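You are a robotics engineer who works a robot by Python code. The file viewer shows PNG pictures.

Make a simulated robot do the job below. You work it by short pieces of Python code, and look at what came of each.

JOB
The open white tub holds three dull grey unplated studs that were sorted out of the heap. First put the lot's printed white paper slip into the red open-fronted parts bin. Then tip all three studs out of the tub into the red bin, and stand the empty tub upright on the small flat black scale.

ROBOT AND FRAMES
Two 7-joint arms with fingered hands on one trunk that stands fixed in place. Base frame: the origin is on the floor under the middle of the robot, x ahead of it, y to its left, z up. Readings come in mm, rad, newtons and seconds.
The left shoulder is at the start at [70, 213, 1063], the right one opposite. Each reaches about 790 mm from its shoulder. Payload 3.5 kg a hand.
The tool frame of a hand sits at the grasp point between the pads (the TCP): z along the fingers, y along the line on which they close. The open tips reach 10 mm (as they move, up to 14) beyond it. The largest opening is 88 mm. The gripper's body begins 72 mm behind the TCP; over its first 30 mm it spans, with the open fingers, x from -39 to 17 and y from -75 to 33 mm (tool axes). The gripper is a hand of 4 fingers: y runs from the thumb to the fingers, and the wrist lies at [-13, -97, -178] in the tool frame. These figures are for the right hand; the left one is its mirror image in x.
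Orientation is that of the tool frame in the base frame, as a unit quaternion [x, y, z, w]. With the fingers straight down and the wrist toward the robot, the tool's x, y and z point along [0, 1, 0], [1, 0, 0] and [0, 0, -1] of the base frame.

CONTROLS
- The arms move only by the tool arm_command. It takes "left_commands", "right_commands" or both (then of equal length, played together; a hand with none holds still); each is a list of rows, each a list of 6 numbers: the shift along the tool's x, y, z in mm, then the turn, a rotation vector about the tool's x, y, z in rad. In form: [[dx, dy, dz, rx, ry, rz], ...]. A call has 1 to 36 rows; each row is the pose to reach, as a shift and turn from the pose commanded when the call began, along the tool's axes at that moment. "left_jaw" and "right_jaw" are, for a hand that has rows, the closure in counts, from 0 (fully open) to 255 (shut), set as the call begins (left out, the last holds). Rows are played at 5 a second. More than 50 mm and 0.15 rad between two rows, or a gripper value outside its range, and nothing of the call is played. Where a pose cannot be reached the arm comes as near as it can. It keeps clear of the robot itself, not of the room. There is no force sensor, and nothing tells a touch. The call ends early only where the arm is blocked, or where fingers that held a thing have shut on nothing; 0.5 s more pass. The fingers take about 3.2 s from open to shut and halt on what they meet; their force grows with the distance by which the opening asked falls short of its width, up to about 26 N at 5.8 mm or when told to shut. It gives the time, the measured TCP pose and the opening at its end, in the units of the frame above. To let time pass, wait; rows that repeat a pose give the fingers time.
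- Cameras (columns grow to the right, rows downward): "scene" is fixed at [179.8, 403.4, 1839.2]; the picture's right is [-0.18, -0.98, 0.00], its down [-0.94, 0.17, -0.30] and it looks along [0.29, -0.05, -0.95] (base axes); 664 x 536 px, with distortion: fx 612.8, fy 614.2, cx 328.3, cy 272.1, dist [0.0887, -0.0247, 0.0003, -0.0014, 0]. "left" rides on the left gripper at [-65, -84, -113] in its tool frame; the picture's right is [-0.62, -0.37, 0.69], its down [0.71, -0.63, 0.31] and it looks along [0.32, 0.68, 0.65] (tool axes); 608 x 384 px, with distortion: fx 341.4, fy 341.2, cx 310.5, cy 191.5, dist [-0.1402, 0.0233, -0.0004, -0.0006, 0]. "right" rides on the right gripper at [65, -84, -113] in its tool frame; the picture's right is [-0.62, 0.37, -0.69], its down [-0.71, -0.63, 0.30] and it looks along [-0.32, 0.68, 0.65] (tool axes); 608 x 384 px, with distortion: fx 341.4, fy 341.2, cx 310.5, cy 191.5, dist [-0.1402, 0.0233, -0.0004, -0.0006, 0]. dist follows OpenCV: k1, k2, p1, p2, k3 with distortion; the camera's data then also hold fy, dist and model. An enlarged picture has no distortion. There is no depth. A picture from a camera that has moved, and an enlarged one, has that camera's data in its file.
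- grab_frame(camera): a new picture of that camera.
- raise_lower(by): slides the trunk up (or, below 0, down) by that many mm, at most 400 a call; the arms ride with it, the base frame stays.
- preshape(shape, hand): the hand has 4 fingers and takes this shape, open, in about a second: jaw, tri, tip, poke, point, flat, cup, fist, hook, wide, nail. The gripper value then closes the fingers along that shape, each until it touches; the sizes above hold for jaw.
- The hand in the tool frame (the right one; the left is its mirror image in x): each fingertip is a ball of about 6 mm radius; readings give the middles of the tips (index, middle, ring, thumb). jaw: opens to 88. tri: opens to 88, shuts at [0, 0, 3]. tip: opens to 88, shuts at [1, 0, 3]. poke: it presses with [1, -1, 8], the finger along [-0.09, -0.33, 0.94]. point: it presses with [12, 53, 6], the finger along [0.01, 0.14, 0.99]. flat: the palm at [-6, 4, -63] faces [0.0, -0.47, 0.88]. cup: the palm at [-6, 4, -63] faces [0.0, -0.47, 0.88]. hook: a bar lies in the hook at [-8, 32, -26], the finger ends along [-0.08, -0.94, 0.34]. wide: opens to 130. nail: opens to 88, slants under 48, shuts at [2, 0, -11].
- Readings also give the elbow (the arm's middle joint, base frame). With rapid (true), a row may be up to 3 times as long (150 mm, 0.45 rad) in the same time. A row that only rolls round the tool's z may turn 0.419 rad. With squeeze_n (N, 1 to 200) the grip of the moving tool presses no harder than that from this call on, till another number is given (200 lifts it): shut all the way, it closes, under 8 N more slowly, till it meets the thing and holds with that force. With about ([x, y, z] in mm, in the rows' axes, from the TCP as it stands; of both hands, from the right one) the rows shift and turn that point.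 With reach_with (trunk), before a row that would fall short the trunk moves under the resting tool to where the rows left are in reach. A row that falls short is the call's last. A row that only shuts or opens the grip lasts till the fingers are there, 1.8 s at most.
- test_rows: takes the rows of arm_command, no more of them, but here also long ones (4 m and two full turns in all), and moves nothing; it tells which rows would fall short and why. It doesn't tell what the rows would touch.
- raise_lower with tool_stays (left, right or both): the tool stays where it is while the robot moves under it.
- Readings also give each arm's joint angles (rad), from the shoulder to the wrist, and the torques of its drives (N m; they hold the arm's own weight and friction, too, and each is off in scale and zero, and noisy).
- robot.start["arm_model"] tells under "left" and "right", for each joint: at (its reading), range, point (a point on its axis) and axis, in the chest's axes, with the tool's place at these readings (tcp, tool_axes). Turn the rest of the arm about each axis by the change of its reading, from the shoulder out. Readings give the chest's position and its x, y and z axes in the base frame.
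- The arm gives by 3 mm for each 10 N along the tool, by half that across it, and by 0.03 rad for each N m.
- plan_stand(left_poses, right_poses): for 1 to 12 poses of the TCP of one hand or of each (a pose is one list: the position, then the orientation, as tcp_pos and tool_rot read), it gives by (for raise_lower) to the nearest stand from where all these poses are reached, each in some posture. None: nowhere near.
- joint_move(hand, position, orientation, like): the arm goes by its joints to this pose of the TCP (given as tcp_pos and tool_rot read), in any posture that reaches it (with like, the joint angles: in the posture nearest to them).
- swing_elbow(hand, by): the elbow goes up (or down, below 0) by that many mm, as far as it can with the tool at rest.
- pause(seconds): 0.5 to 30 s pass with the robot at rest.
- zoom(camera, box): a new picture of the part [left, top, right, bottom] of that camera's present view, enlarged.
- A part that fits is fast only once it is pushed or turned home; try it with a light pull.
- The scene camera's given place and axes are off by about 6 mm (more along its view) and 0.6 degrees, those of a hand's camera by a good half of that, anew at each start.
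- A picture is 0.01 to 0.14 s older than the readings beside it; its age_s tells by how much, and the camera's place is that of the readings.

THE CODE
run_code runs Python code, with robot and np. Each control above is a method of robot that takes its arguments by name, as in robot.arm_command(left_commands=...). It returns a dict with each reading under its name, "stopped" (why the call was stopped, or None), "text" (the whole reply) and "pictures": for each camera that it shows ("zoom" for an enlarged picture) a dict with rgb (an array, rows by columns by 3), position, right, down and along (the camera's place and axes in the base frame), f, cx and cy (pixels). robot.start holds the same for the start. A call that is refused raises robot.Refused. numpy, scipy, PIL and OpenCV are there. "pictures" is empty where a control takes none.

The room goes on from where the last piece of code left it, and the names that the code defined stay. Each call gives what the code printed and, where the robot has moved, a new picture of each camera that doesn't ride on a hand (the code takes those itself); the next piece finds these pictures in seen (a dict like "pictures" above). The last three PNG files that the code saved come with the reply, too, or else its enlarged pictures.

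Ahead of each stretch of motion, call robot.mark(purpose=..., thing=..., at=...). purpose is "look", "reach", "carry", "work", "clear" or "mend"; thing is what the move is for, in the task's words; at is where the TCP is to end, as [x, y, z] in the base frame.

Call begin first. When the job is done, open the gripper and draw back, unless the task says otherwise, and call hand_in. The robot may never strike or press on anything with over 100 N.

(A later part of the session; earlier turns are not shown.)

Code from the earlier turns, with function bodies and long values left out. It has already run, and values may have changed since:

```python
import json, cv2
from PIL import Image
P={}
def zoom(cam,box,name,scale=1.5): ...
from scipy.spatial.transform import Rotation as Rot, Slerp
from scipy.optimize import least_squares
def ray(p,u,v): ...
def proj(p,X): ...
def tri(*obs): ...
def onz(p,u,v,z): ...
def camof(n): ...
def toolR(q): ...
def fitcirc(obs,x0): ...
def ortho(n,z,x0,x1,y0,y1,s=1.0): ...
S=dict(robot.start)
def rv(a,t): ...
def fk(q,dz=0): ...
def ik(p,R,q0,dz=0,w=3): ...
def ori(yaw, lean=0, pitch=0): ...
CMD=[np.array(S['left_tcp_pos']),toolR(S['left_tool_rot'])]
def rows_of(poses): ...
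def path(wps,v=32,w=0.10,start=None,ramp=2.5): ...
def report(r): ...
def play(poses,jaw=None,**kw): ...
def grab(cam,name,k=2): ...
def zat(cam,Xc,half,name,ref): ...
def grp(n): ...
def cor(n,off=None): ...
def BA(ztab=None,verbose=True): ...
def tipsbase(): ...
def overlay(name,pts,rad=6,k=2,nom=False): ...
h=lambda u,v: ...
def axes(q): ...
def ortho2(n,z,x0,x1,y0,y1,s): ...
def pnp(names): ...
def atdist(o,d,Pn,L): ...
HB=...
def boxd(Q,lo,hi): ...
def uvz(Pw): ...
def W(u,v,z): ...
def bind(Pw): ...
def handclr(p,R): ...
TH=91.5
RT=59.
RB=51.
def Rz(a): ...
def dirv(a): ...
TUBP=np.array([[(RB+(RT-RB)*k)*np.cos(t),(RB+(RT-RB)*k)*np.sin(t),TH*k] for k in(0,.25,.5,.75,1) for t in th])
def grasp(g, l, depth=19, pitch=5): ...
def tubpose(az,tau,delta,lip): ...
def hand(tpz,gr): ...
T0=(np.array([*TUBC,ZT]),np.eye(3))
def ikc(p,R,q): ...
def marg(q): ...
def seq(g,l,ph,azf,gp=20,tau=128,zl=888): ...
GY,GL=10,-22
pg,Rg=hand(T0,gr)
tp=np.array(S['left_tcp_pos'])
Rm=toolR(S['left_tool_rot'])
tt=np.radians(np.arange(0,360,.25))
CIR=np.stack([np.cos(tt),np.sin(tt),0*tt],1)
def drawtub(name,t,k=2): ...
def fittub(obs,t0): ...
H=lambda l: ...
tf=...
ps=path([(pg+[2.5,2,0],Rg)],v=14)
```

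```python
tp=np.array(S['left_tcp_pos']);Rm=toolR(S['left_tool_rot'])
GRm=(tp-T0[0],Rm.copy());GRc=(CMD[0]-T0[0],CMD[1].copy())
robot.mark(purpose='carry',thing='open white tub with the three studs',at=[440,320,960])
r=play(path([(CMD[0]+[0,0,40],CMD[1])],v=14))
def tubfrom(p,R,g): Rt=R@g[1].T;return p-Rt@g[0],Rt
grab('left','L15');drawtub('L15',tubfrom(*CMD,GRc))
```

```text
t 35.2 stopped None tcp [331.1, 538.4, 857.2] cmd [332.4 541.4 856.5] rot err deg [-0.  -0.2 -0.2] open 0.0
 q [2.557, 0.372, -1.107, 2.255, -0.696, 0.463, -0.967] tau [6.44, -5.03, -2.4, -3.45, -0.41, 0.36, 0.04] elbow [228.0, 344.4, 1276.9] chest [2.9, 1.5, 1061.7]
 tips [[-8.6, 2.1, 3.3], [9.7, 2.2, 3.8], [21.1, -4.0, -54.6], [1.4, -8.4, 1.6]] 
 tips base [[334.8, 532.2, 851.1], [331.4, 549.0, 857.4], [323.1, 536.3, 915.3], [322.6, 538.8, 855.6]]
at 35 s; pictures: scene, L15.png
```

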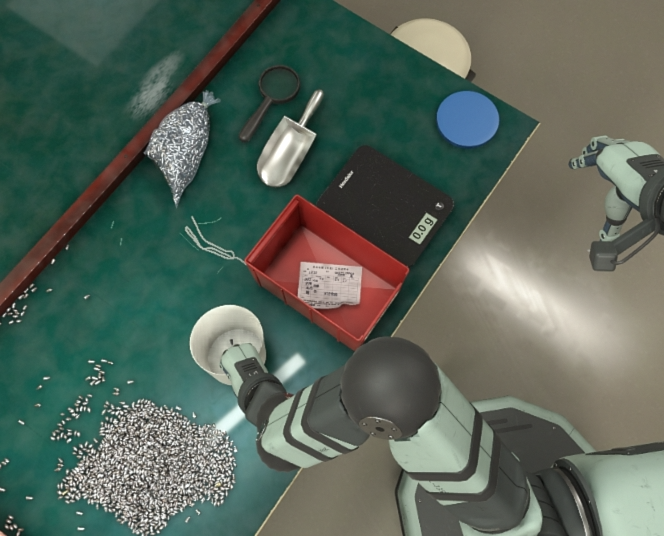

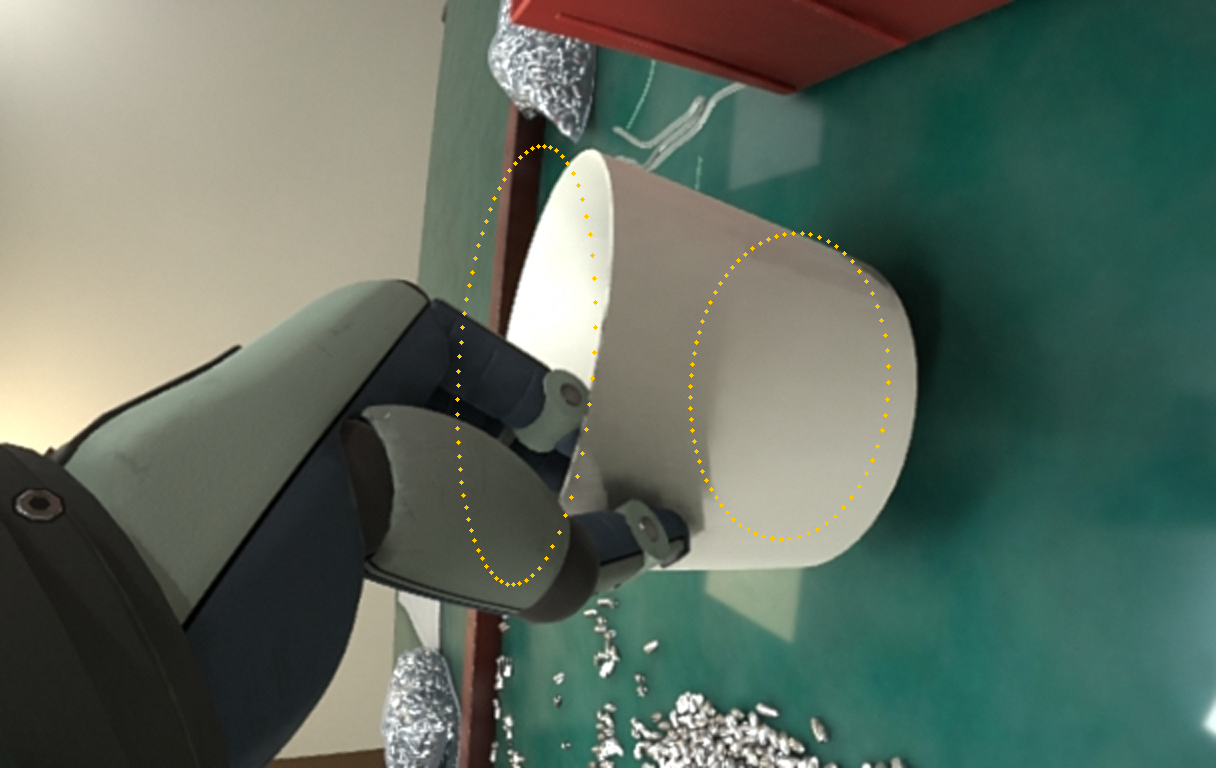

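```python
tf=fittub([('L15','rim',H([(592,150),(612,220),(600,330),(575,440),(550,200),(525,265),(507,335)])),('L15','base',H([(918,380),(905,305),(900,475),(855,540)]))],tubfrom(*CMD,GRc))
print(tf[0],tf[1][:,2]*57.3,tf[0]+tf[1][:,2]*TH)
zoom('scene',[175,293,285,383],'s15');drawtub('s15',tf,k=1.5)
grab('left','L16');drawtub('L16',tf)
```

```text
res [-0.9  0.7 -0.1 -0.6 -0.4  0.3  0.5  0.1  0.8  0.4 -0.7]
[373.7 547.4 779. ] [ 9.7  0.9 56.5] [389.2 548.8 869.2]
s15 (536, 664, 3) 3671.1 917.3 -124.1
at 35 s; pictures: s15.png, L16.png
```

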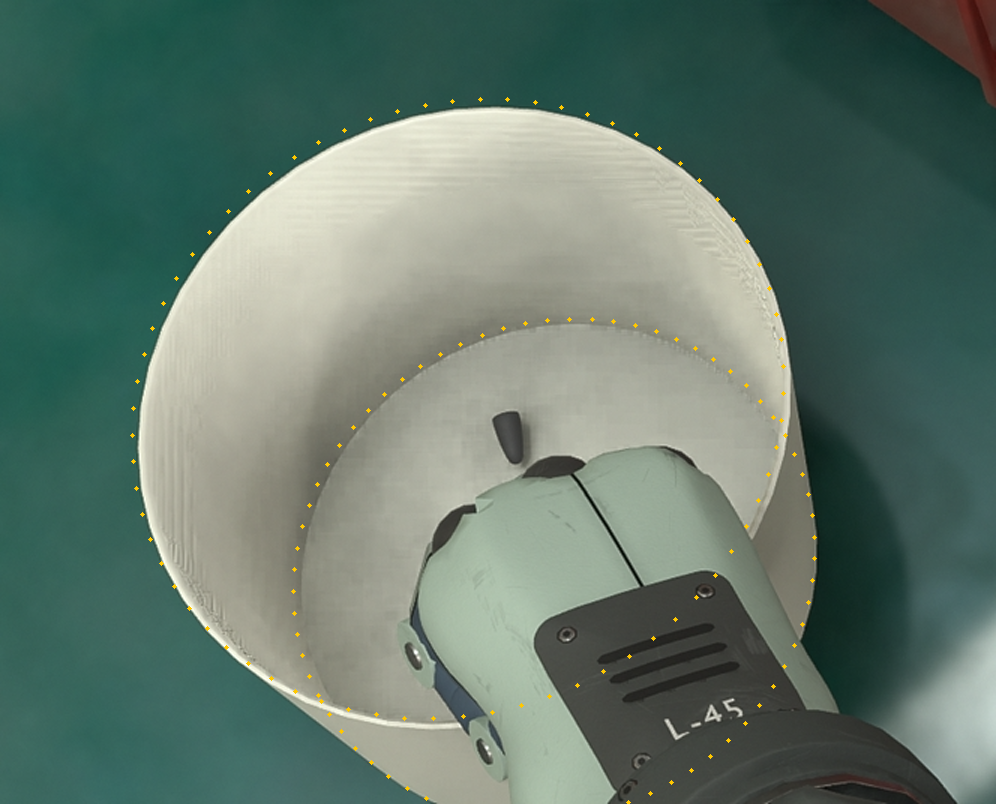

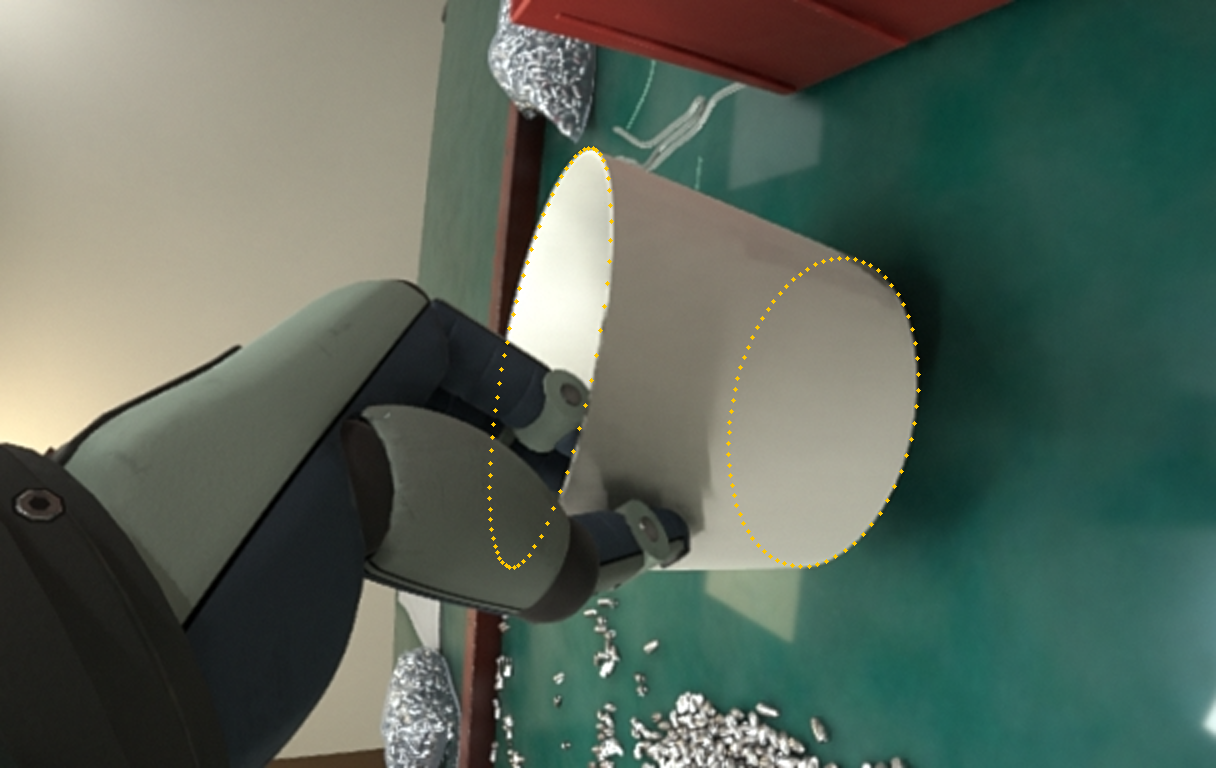

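```python
def setgrip(t):
    global GRc
    GRc=(t[1].T@(CMD[0]-t[0]),t[1].T@CMD[1])
setgrip((tf[0]-[1.2,0.5,0],tf[1]))
AZ=GY+78;AZF=97
def pourpose(tau,dz=0,du=0,dv=0): return hand(tubpose(AZ,tau,(AZF-AZ)*min(1,tau/60),W(642+du,-105+dv,890+dz)),GRc)
def tubclr(p,R):
    t=tubfrom(p,R,GRc);return bind(t[0]+TUBP@t[1].T).min()
w1=hand((np.array([385,535,880.]),np.eye(3)),GRc)
ps=path([w1,pourpose(22,88,30,110),pourpose(60,52)],v=26,w=.085,ramp=3)
print([round(handclr(*a)) for a in ps],[round(tubclr(*a)) for a in ps])
ps2=[pourpose(t,np.interp(t,[60,75,90,100,130],[52,30,8,2,-4])) for t in np.linspace(64,130,12)]
print([round(handclr(*a)) for a in ps2],[round(tubclr(*a)) for a in ps2],ps2[-1][0])
t=robot.test_rows(left_commands=rows_of(ps+ps2))['text'];print(t);assert t.startswith('every')
assert min(min(handclr(*a),tubclr(*a)) for a in ps)>17
robot.mark(purpose='carry',thing='open white tub with the three studs',at=[float(v) for v in ps[-1][0].round()])
r=play(ps)
grab('left','L17');drawtub('L17',tubfrom(*CMD,GRc))
zoom('scene',[215,160,435,350],'s17');drawtub('s17',tubfrom(*CMD,GRc),k=1.5)
```

```text
[104, 110, 123, 135, 147, 140, 126, 113, 102, 96, 95, 97, 101, 106, 113, 119, 114, 111, 108, 107, 107] [59, 60, 63, 63, 60, 43, 29, 27, 25, 22, 20, 26, 42, 40, 33, 27, 24, 24, 26, 28, 29]
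[105, 103, 101, 92, 77, 66, 56, 47, 39, 30, 21, 12] [30, 31, 32, 30, 28, 27, 29, 30, 31, 33, 33, 30] [472.9 399.  951.1]
every row is in reach
left fingertips at the last pose, as now bent (base frame): [[477.0, 398.0, 960.0], [474.0, 392.0, 944.0], [450.0, 440.0, 919.0], [465.0, 393.0, 953.0]]
t 39.8 stopped None tcp [481.6, 319.4, 990.4] cmd [482.5 321.4 988.6] rot err deg [ 0.  -0.2  0. ] open 0.0
 q [2.644, 0.012, -0.915, 2.093, -1.066, 0.007, 0.325] tau [8.6, -2.37, -2.7, -5.43, -0.61, 0.35, 0.02] elbow [226.5, 240.2, 1313.5] chest [2.3, 2.0, 1062.9]
 tips [[-6.3, 2.8, 4.3], [9.7, 2.2, 3.8], [21.1, -4.2, -56.8], [1.0, -7.2, 1.6]] 
 tips base [[487.3, 313.6, 990.7], [481.0, 325.1, 981.4], [457.9, 364.9, 1022.9], [475.0, 316.2, 988.8]]
s17 (536, 664, 3) 1737.8 341.0 316.1
at 40 s; pictures: scene, L17.png, s17.png
```

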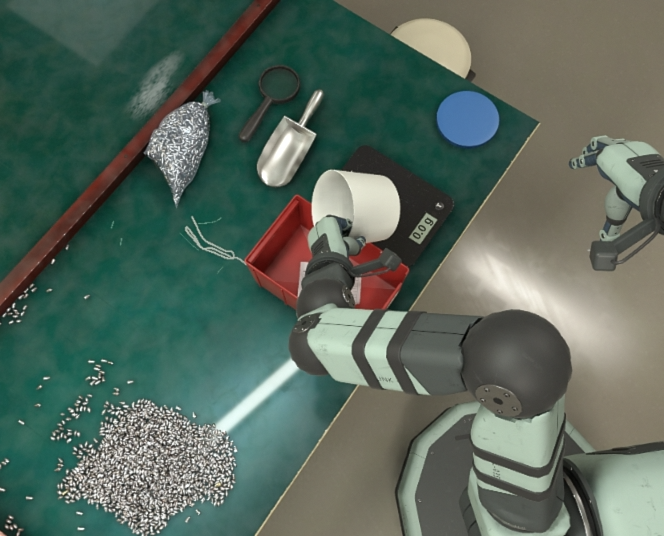

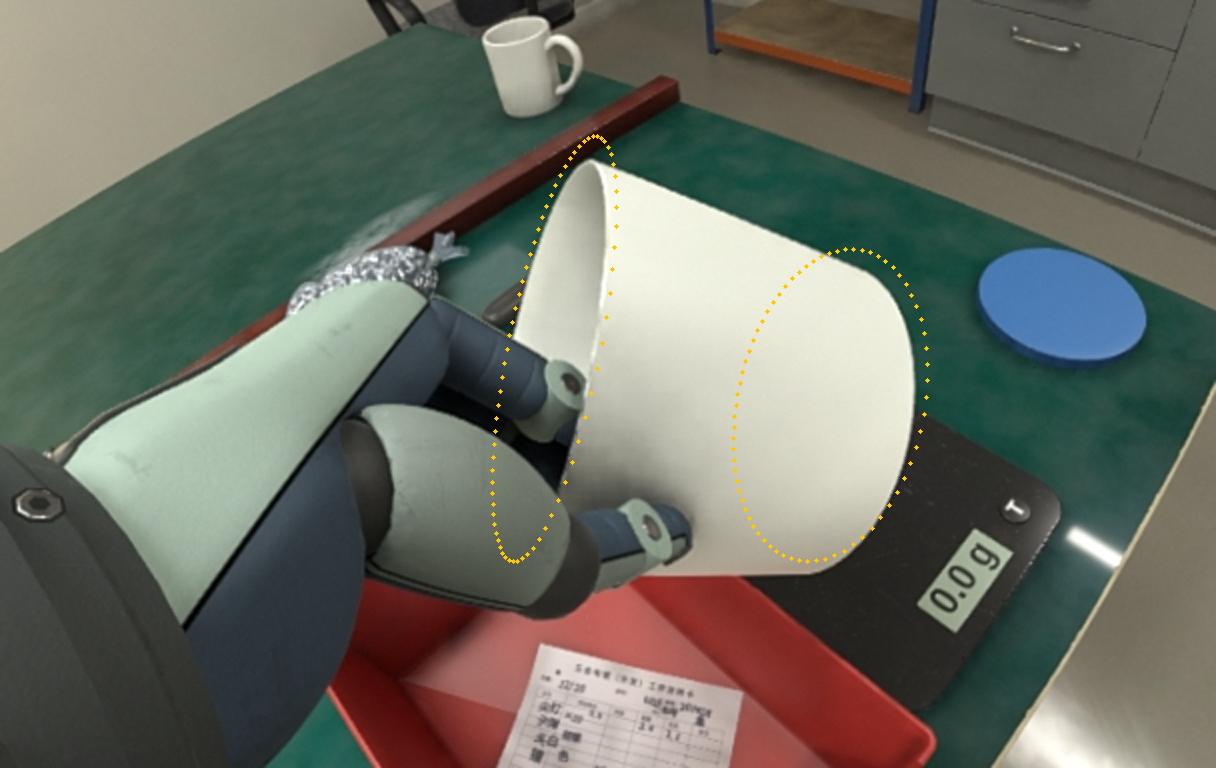

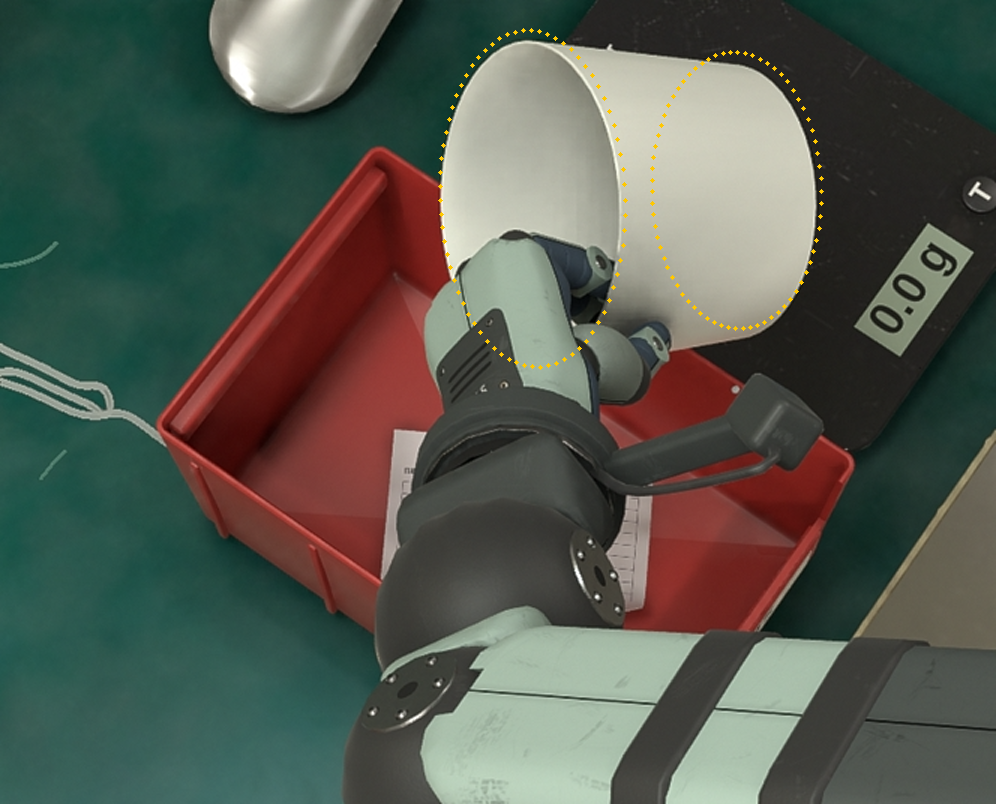

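```python
h15=lambda l:[(u/1.5-.17,v/1.5-.17) for u,v in l]
t_old=tubfrom(*CMD,GRc)
tf=fittub([('L17','rim',H([(592,160),(609,225),(597,340),(552,208),(527,280),(513,338)])),('L17','base',H([(916,385),(900,305),(897,480),(850,552)])),
('s17','rim',h15([(528,41),(441,200),(465,90),(621,205),(595,90),(612,290)])),('s17','base',h15([(817,205),(795,110),(795,297)]))],t_old)
print(tf[0],t_old[0],np.degrees(Rot.from_matrix(tf[1]@t_old[1].T).as_rotvec()))
setgrip(tf)
# pour about the horizontal axis through the lowest point of the rim
a=tf[1][:,2];tau0=np.degrees(np.arccos(a[2]));azf0=np.degrees(np.arctan2(a[1],a[0]))
dl=tf[1].T@np.array([0,0,-1.]);AZ=np.degrees(np.arctan2(dl[1],dl[0]));lip0=tf[0]+tf[1]@(dirv(AZ)*RT+[0,0,TH])
print(tau0,azf0,AZ,uvz(lip0))
def pp(tau):
    k=np.clip((tau-tau0)/(92-tau0),0,1);lip=lip0*(1-k)+k*W(642,-105,0);lip[2]=np.interp(tau,[tau0,76,92,105,125],[lip0[2],916,894,889,890])
    return hand(tubpose(AZ,tau,azf0+(97-azf0)*k-AZ,lip),GRc)
taus=[tau0+2,tau0+6]+list(np.linspace(tau0+11,88,5))+list(np.arange(91,122,2.5))+[122]
ps2=[pp(t) for t in taus]
print([round(handclr(*a)) for a in ps2],[round(tubclr(*a)) for a in ps2])
q=np.array(S['left_joint angles'])
for a_ in ps2: q,e=ikc(*a_,q)
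print(np.round(q,2).tolist(),e,fk(q)[2][3:],bind(fk(q)[2][3:]))
t=robot.test_rows(left_commands=rows_of(ps2))['text'];print(t)
```

```text
res [-1.5 -1.5 -1.7  0.7  0.4  0.  -1.8 -0.5 -2.4 -1.7 -0.5 -2.1 -2.   1.1  2.5  1.7  0.4  0.5  0.6]
[539.4 273.1 942. ] [541.5 271.8 947.3] [-0.2  0.8 -0.4]
60.11597049053997 96.15403645156356 87.05542830142655 [ 642.7 -103.6  936.4]
[106, 106, 105, 104, 100, 91, 81, 74, 70, 66, 62, 58, 54, 50, 47, 44, 41, 38, 34, 31, 30] [24, 26, 28, 29, 29, 28, 26, 25, 25, 26, 27, 28, 28, 29, 30, 31, 32, 33, 34, 35, 35]
[2.34, 1.05, -0.51, 1.51, -1.43, -0.3, 0.74] 0.004993663084795559 [[ 184.2  476.6 1138.1]
 [ 266.2  566.4  950.5]
 [ 332.7  538.3  954.5]
 [ 375.5  504.   950.9]] [336.7 228.8 168.7 120.9]
every row is in reach
left fingertips at the last pose, as now bent (base frame): [[480.0, 390.0, 970.0], [475.0, 388.0, 954.0], [450.0, 440.0, 937.0], [468.0, 388.0, 965.0]]
at 40 s; pictures: scene
```

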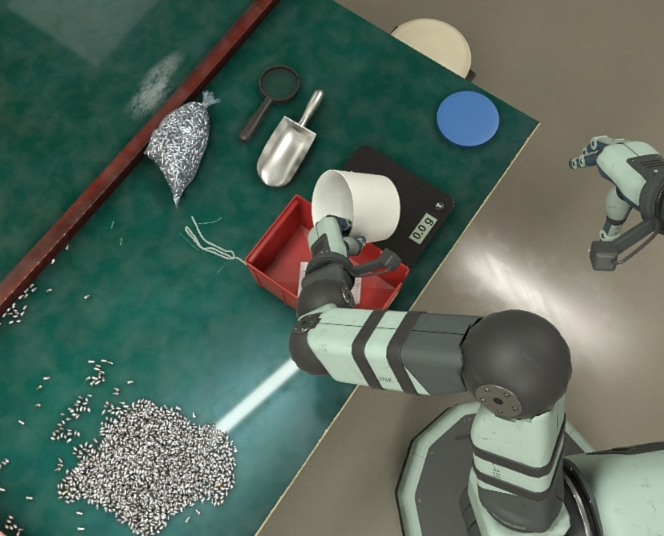

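```python
robot.mark(purpose='work',thing='tip the three studs out of the tub into the red bin',at=[float(v) for v in ps2[-1][0].round()])
r=play(ps2)
grab('left','L18');drawtub('L18',tubfrom(*CMD,GRc))
zoom('scene',[215,160,435,350],'s18');drawtub('s18',tubfrom(*CMD,GRc),k=1.5)
zoom('right',[0,0,200,220],'r18')
```

```text
t 44.4 stopped None tcp [473.9, 390.6, 963.6] cmd [474.7 393.6 962.6] rot err deg [ 0.1 -0.1 -0.1] open 0.0
 q [2.527, 1.15, -0.504, 1.593, -1.237, -0.415, 0.644] tau [6.58, -7.15, 5.51, -3.07, -1.27, 0.13, 0.01] elbow [153.6, 491.7, 1135.9] chest [2.4, 3.2, 1063.0]
 tips [[-10.0, 1.3, 3.0], [9.7, 2.2, 3.8], [21.1, -4.2, -56.8], [-1.0, -10.2, 2.7]] 
 tips base [[478.4, 390.2, 973.1], [474.6, 385.4, 954.3], [449.2, 439.2, 936.8], [465.4, 386.0, 968.0]]
s18 (536, 664, 3) 1737.8 341.0 316.1
r18 (384, 608, 3) 500.6 550.1 336.0
at 44 s; pictures: scene, L18.png, s18.png, r18.png
```

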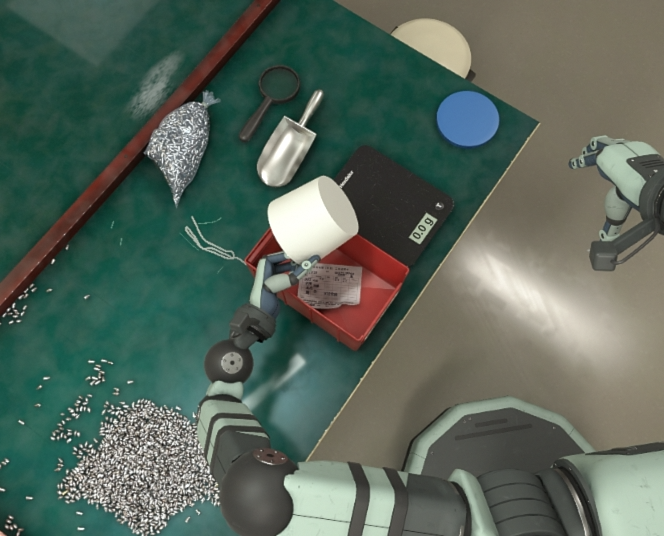

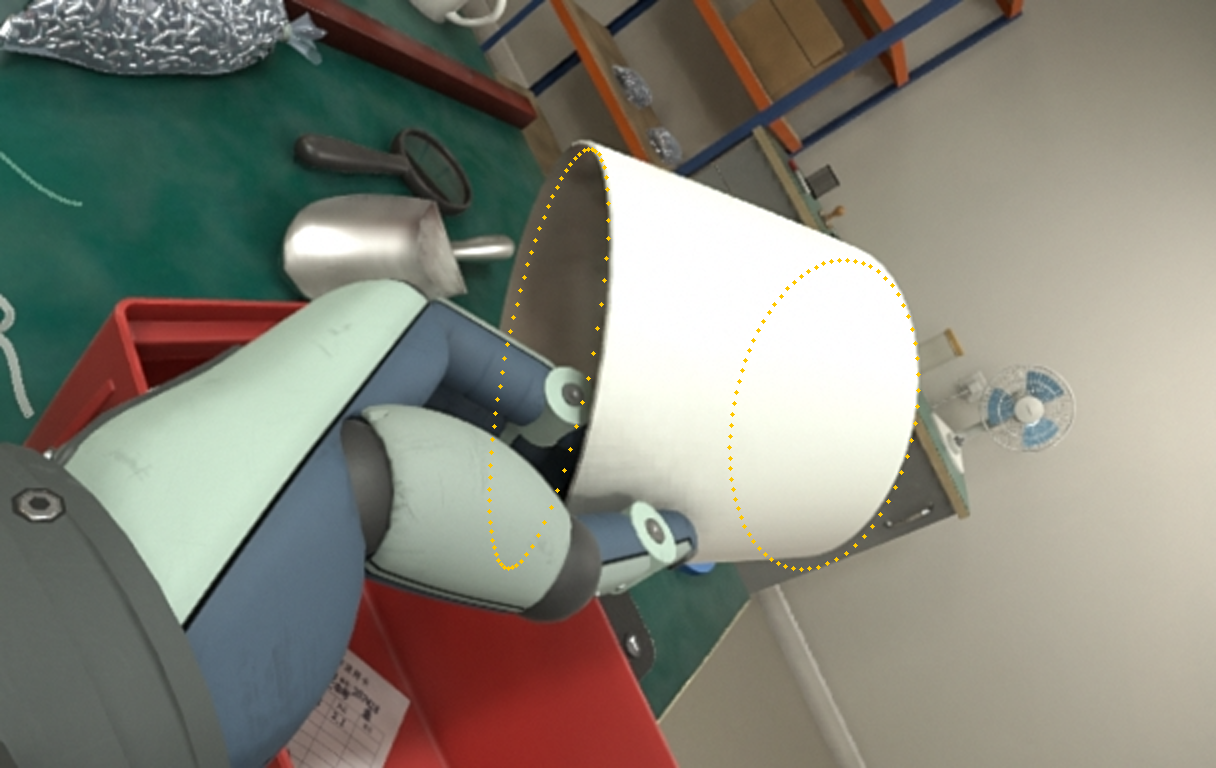

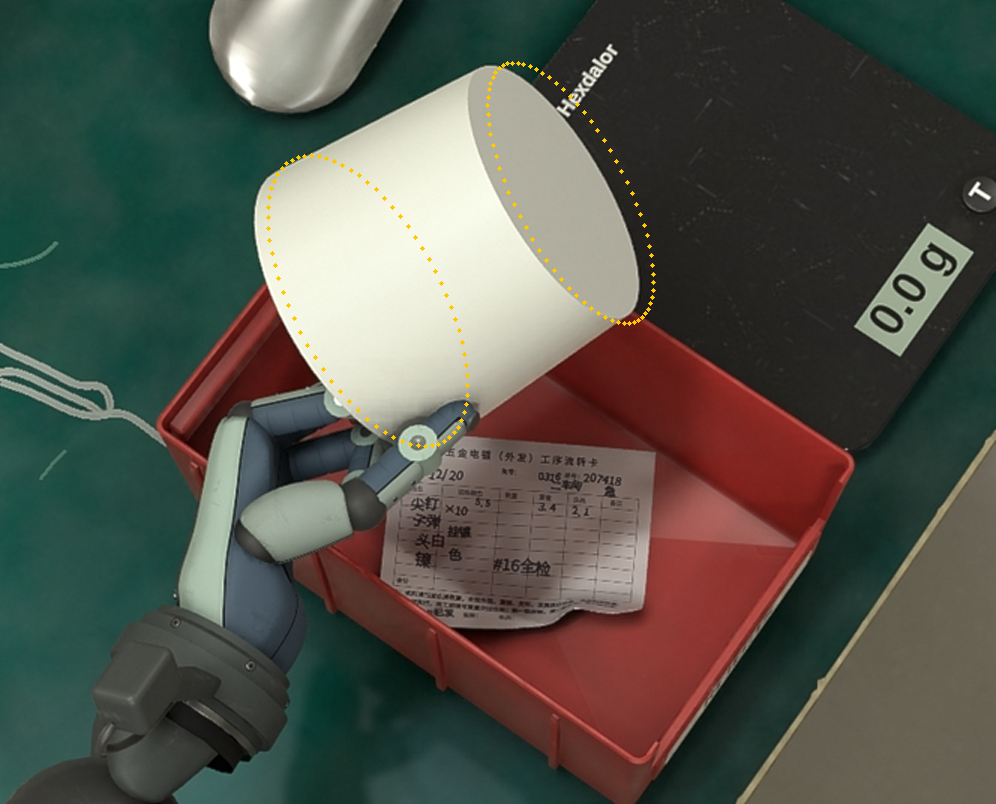

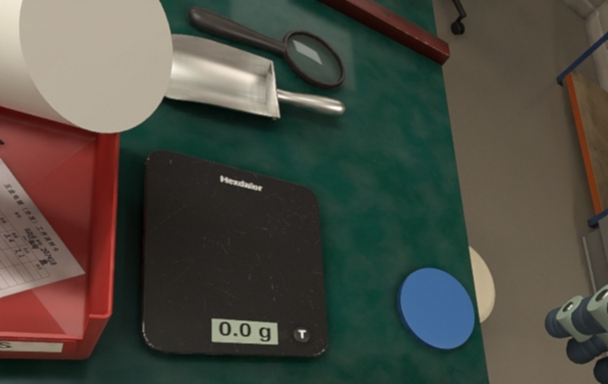

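```python
grab('right','R19')
zoom('right',[0,40,90,125],'r19');Image.fromarray(P['r19']['rgb']).resize((1216,768),Image.LANCZOS).save('r19.png')
zoom('scene',[245,225,335,300],'s19')
```

```text
r19 (384, 608, 3) 1224.6 1346.1 638.9
s19 (536, 664, 3) 4392.8 605.8 336.8
at 44 s; pictures: R19.png, r19.png, s19.png
```

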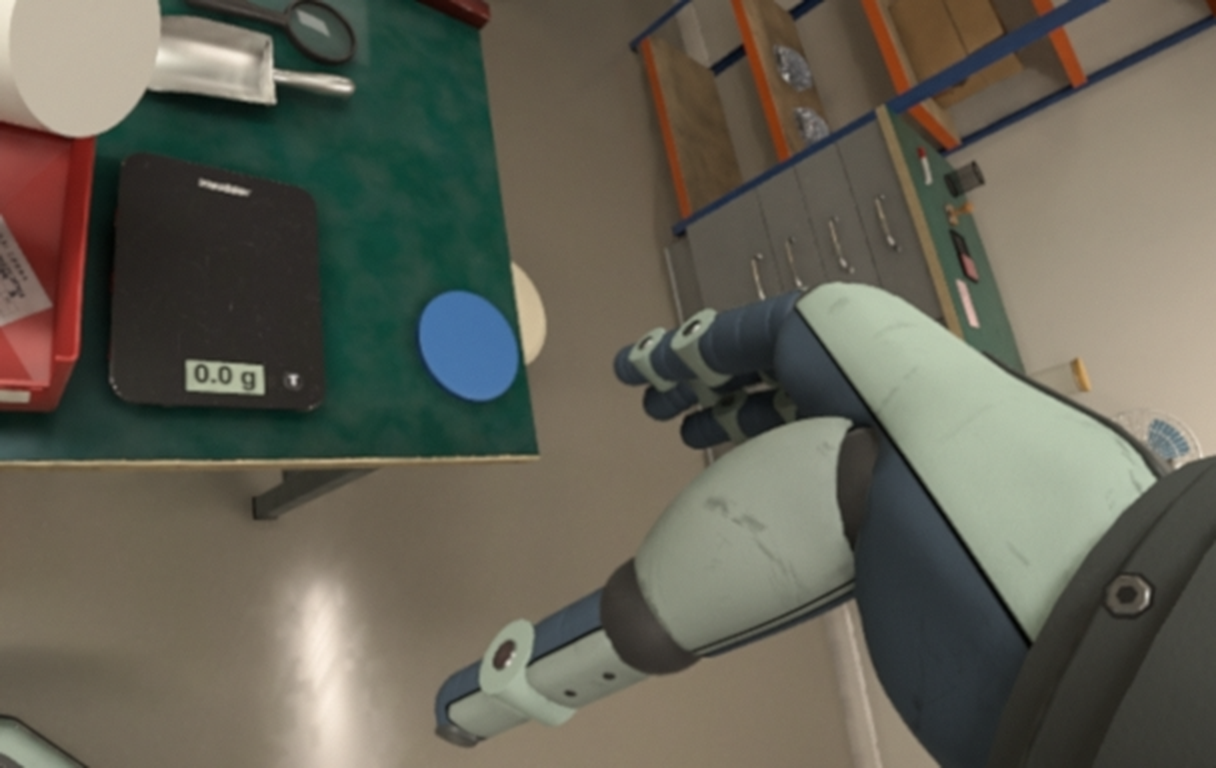

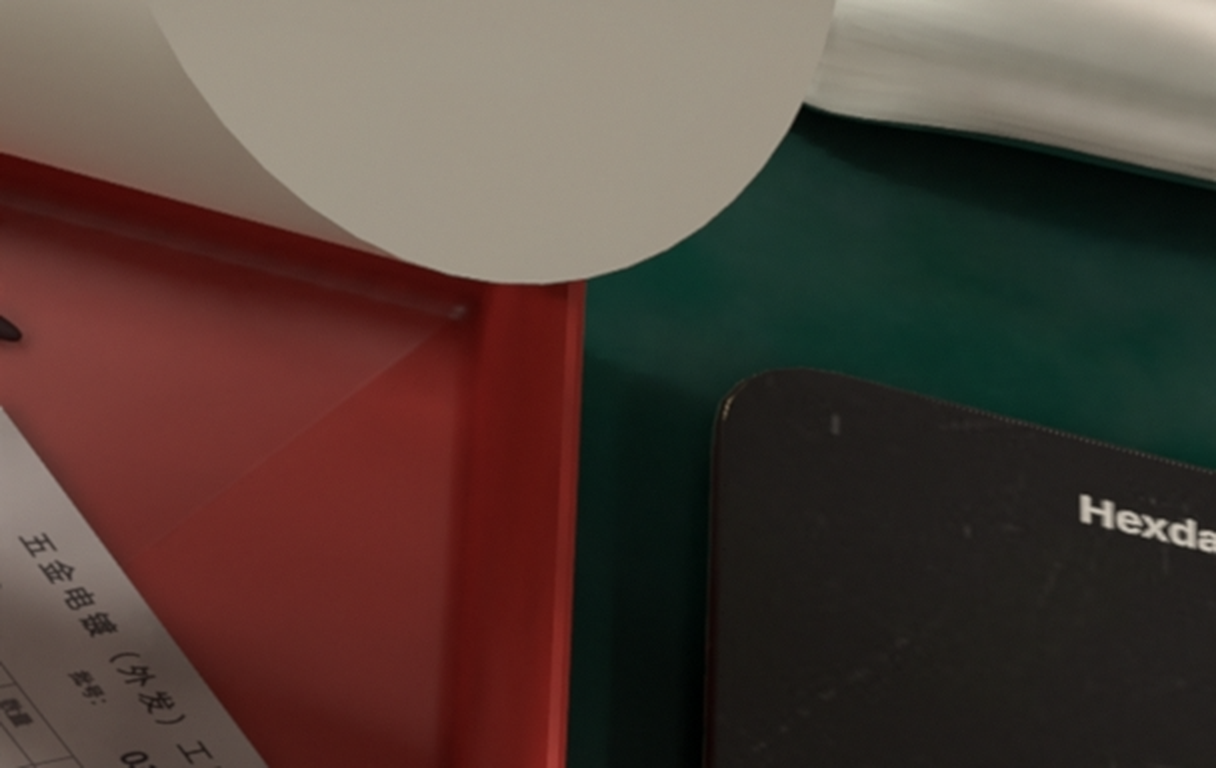

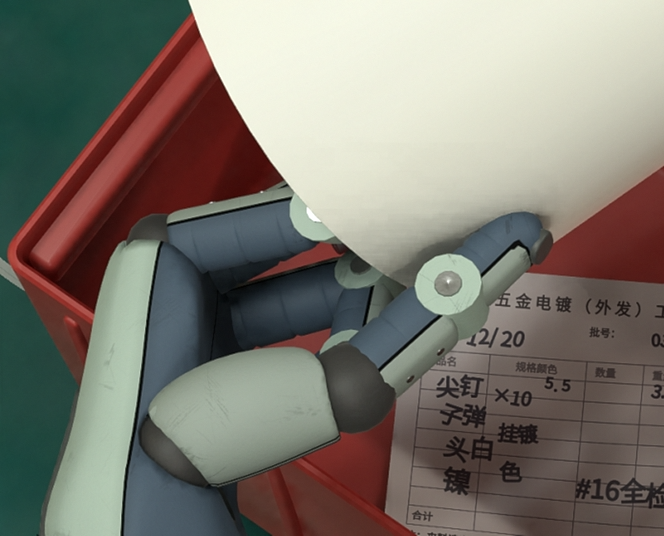

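```python
def yawof(R): return np.degrees(np.arctan2(R[1,1],R[0,1]))
y0=yawof(GRc[1]);print(y0,GRc[0])
def placepose(gp,dz=0,u=603,v=-276): return hand((W(u,v,765+dz),Rz(gp-yawof(GRc[1]))),GRc)
for gp in(-5,-10,-15,-20,-25):
    pl=placepose(gp);d=bind(pl[0]+HB[:,:3]@pl[1].T)-HB[:,3]
    print(gp,d.round(),robot.test_rows(left_commands=rows_of([pp(60),placepose(gp,140),placepose(gp,60),pl,(pl[0]+[-10,-10,130],pl[1])]))['text'].split('\n')[0])
```

```text
8.518454957965792 [-52.  -10.8  70.2]
-5 [ 70. 103.  94.  92.  80.  69.  61.  43.  43.  46.  57.  30.  37.  68.  77.  66.] left hand would fall short: row 2, 3, 4, 5 (row 2: the arm would meet the robot's body; short by 51.0 mm and 0.454 rad; another posture of the arm reaches the last pose; with reach_with the robot looks for a place from which the rows are in reach)
-10 [ 67. 100.  91.  90.  78.  67.  56.  37.  36.  40.  53.  24.  33.  64.  63.  53.] left hand would fall short: row 2, 3 (row 2: the arm would meet the robot's body; short by 34.0 mm and 0.314 rad; another posture of the arm reaches the last pose; with reach_with the robot looks for a place from which the rows are in reach)
-15 [65. 96. 89. 87. 77. 65. 52. 32. 29. 34. 48. 20. 31. 61. 49. 41.] every row is in reach
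-20 [62. 92. 86. 85. 75. 64. 48. 28. 23. 29. 45. 17. 30. 61. 36. 30.] every row is in reach
-25 [60. 89. 84. 82. 74. 63. 44. 24. 18. 25. 42. 15. 30. 63. 24. 22.] every row is in reach
at 44 s; pictures: scene
```

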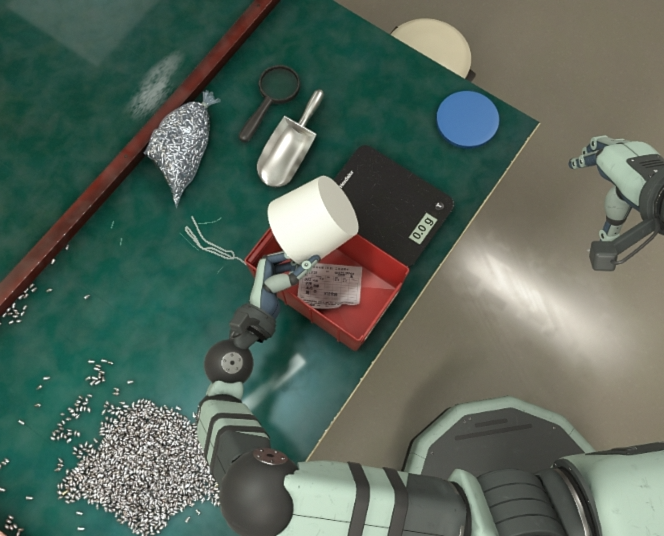

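```python
up=lambda s,dz:(s[0]+[0,0,dz],s[1])
ex=[up(pp(126),2),up(pp(131),6),up(pp(135),10),up(pp(136),11)]
print([round(handclr(*a)) for a in ex],[round(tubclr(*a)) for a in ex])
back=path([up(pp(110),10),up(pp(85),12),up(pp(58),6),placepose(-20,125)],v=28,w=.125,start=ex[-1],ramp=3)
print(len(back),[round(handclr(*a)) for a in back],[round(tubclr(*a)) for a in back])
t=robot.test_rows(left_commands=rows_of(ex+back))['text'];print(t);assert t.startswith('every')
assert min(min(handclr(*a),tubclr(*a)) for a in ex+back)>16
robot.mark(purpose='work',thing='tip the three studs out of the tub into the red bin',at=[float(v) for v in ex[-1][0].round()])
r=play(ex);assert not r['stopped']
robot.mark(purpose='carry',thing='empty tub to the small flat black scale',at=[float(v) for v in placepose(-20)[0].round()])
r=play(back)
grab('left','L20');drawtub('L20',tubfrom(*CMD,GRc))
zoom('scene',[230,120,480,355],'s20');drawtub('s20',tubfrom(*CMD,GRc),k=1.5)
zoom('right',[0,0,200,220],'r20');drawtub('r20',tubfrom(*CMD,GRc))
```

```text
[26, 23, 22, 21] [36, 38, 41, 42]
24 [23, 27, 35, 44, 55, 66, 78, 91, 103, 111, 111, 111, 109, 107, 104, 102, 99, 96, 94, 94, 95, 97, 97, 98] [41, 41, 40, 40, 39, 39, 40, 40, 39, 36, 32, 28, 25, 23, 23, 23, 26, 30, 35, 43, 52, 61, 68, 71]
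every row is in reach
left fingertips at the last pose, as now bent (base frame): [[570.0, 236.0, 955.0], [576.0, 253.0, 963.0], [552.0, 250.0, 1018.0], [563.0, 248.0, 956.0]]
t 45.8 stopped None tcp [472.1, 409.6, 968.6] cmd [472.6 410.5 966.7] rot err deg [-0.   0.3  0. ] open 0.0
 q [2.356, 1.384, -0.161, 1.499, -1.192, -0.546, 0.78] tau [6.84, -7.03, 6.53, -1.55, -1.32, 0.14, -0.05] elbow [128.3, 504.0, 1079.3] chest [2.3, 3.3, 1063.0]
 tips [[-10.0, 1.3, 3.0], [8.4, 2.9, 2.5], [21.1, -4.2, -56.8], [-1.0, -10.2, 2.7]] 
 tips base [[476.4, 411.4, 978.1], [473.6, 404.2, 961.3], [448.3, 450.6, 930.6], [463.5, 406.1, 973.7]]
t 51.1 stopped None tcp [568.5, 243.7, 961.9] cmd [570.7 246.6 960.2] rot err deg [-0.1 -0.2 -0.1] open 0.0
 q [2.67, -0.192, -0.298, 2.054, -0.333, 0.328, -0.393] tau [10.69, -0.12, -2.39, -5.67, 0.04, 0.38, 0.05] elbow [228.8, 164.6, 1311.7] chest [3.6, 1.3, 1063.1]
 tips [[-7.5, 2.9, 3.0], [5.2, 2.9, 3.5], [21.1, -4.2, -56.8], [-1.8, -6.8, 1.7]] 
 tips base [[570.4, 236.7, 957.3], [573.6, 248.4, 961.3], [550.1, 249.8, 1019.5], [562.5, 244.7, 958.0]]
s20 (536, 664, 3) 1407.1 270.9 346.6
r20 (384, 608, 3) 500.6 550.1 336.0
at 51 s; pictures: scene, L20.png, s20.png, r20.png
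```

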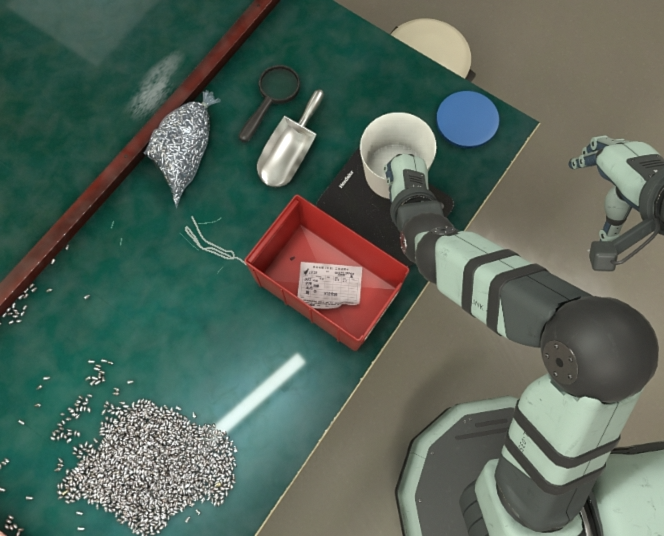

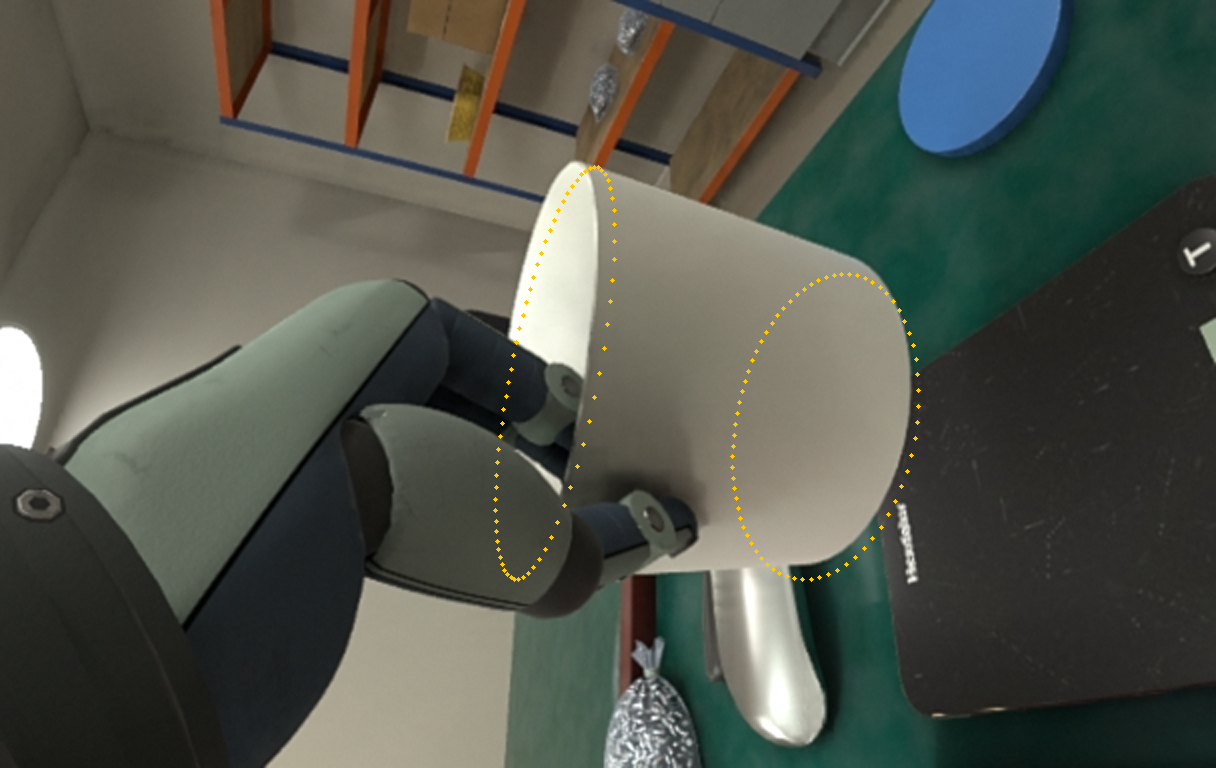

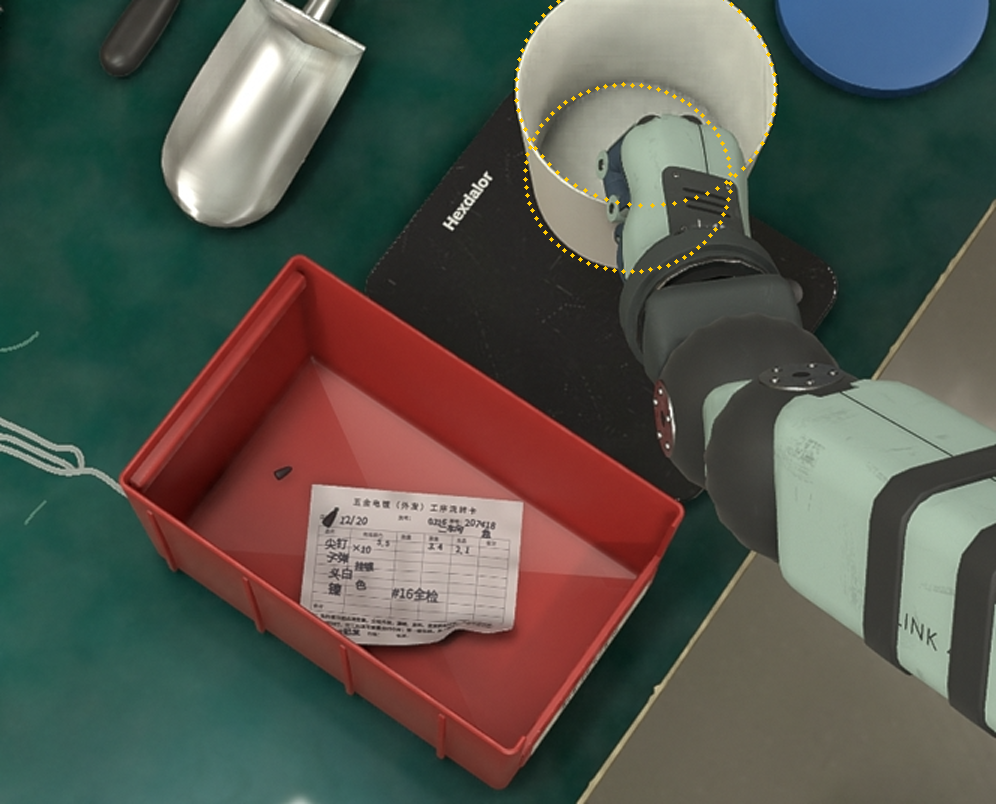

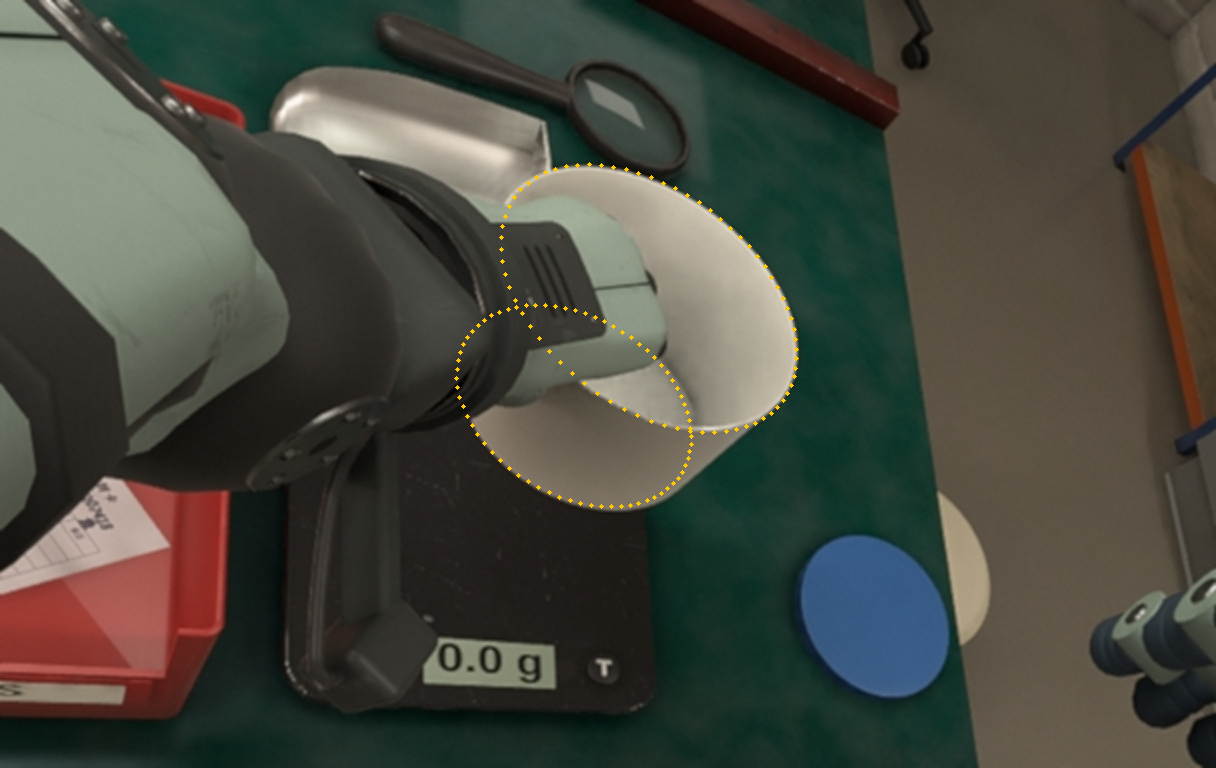

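```python
for n,b in(('s21',[245,225,345,320]),('s22',[350,105,450,205]),('s23',[140,150,400,420])):
    zoom('scene',b,n);a=P[n]['rgb'].astype(float)/255
    Image.fromarray((a**.75*255).astype(np.uint8)).resize((1162,938),Image.LANCZOS).save(n+'.png')
```

```text
s21 (536, 664, 3) 3466.8 519.8 265.8
s22 (536, 664, 3) 3321.2 -55.4 897.9
s23 (536, 664, 3) 1226.2 446.9 242.7
at 51 s; pictures: s21.png, s22.png, s23.png
```

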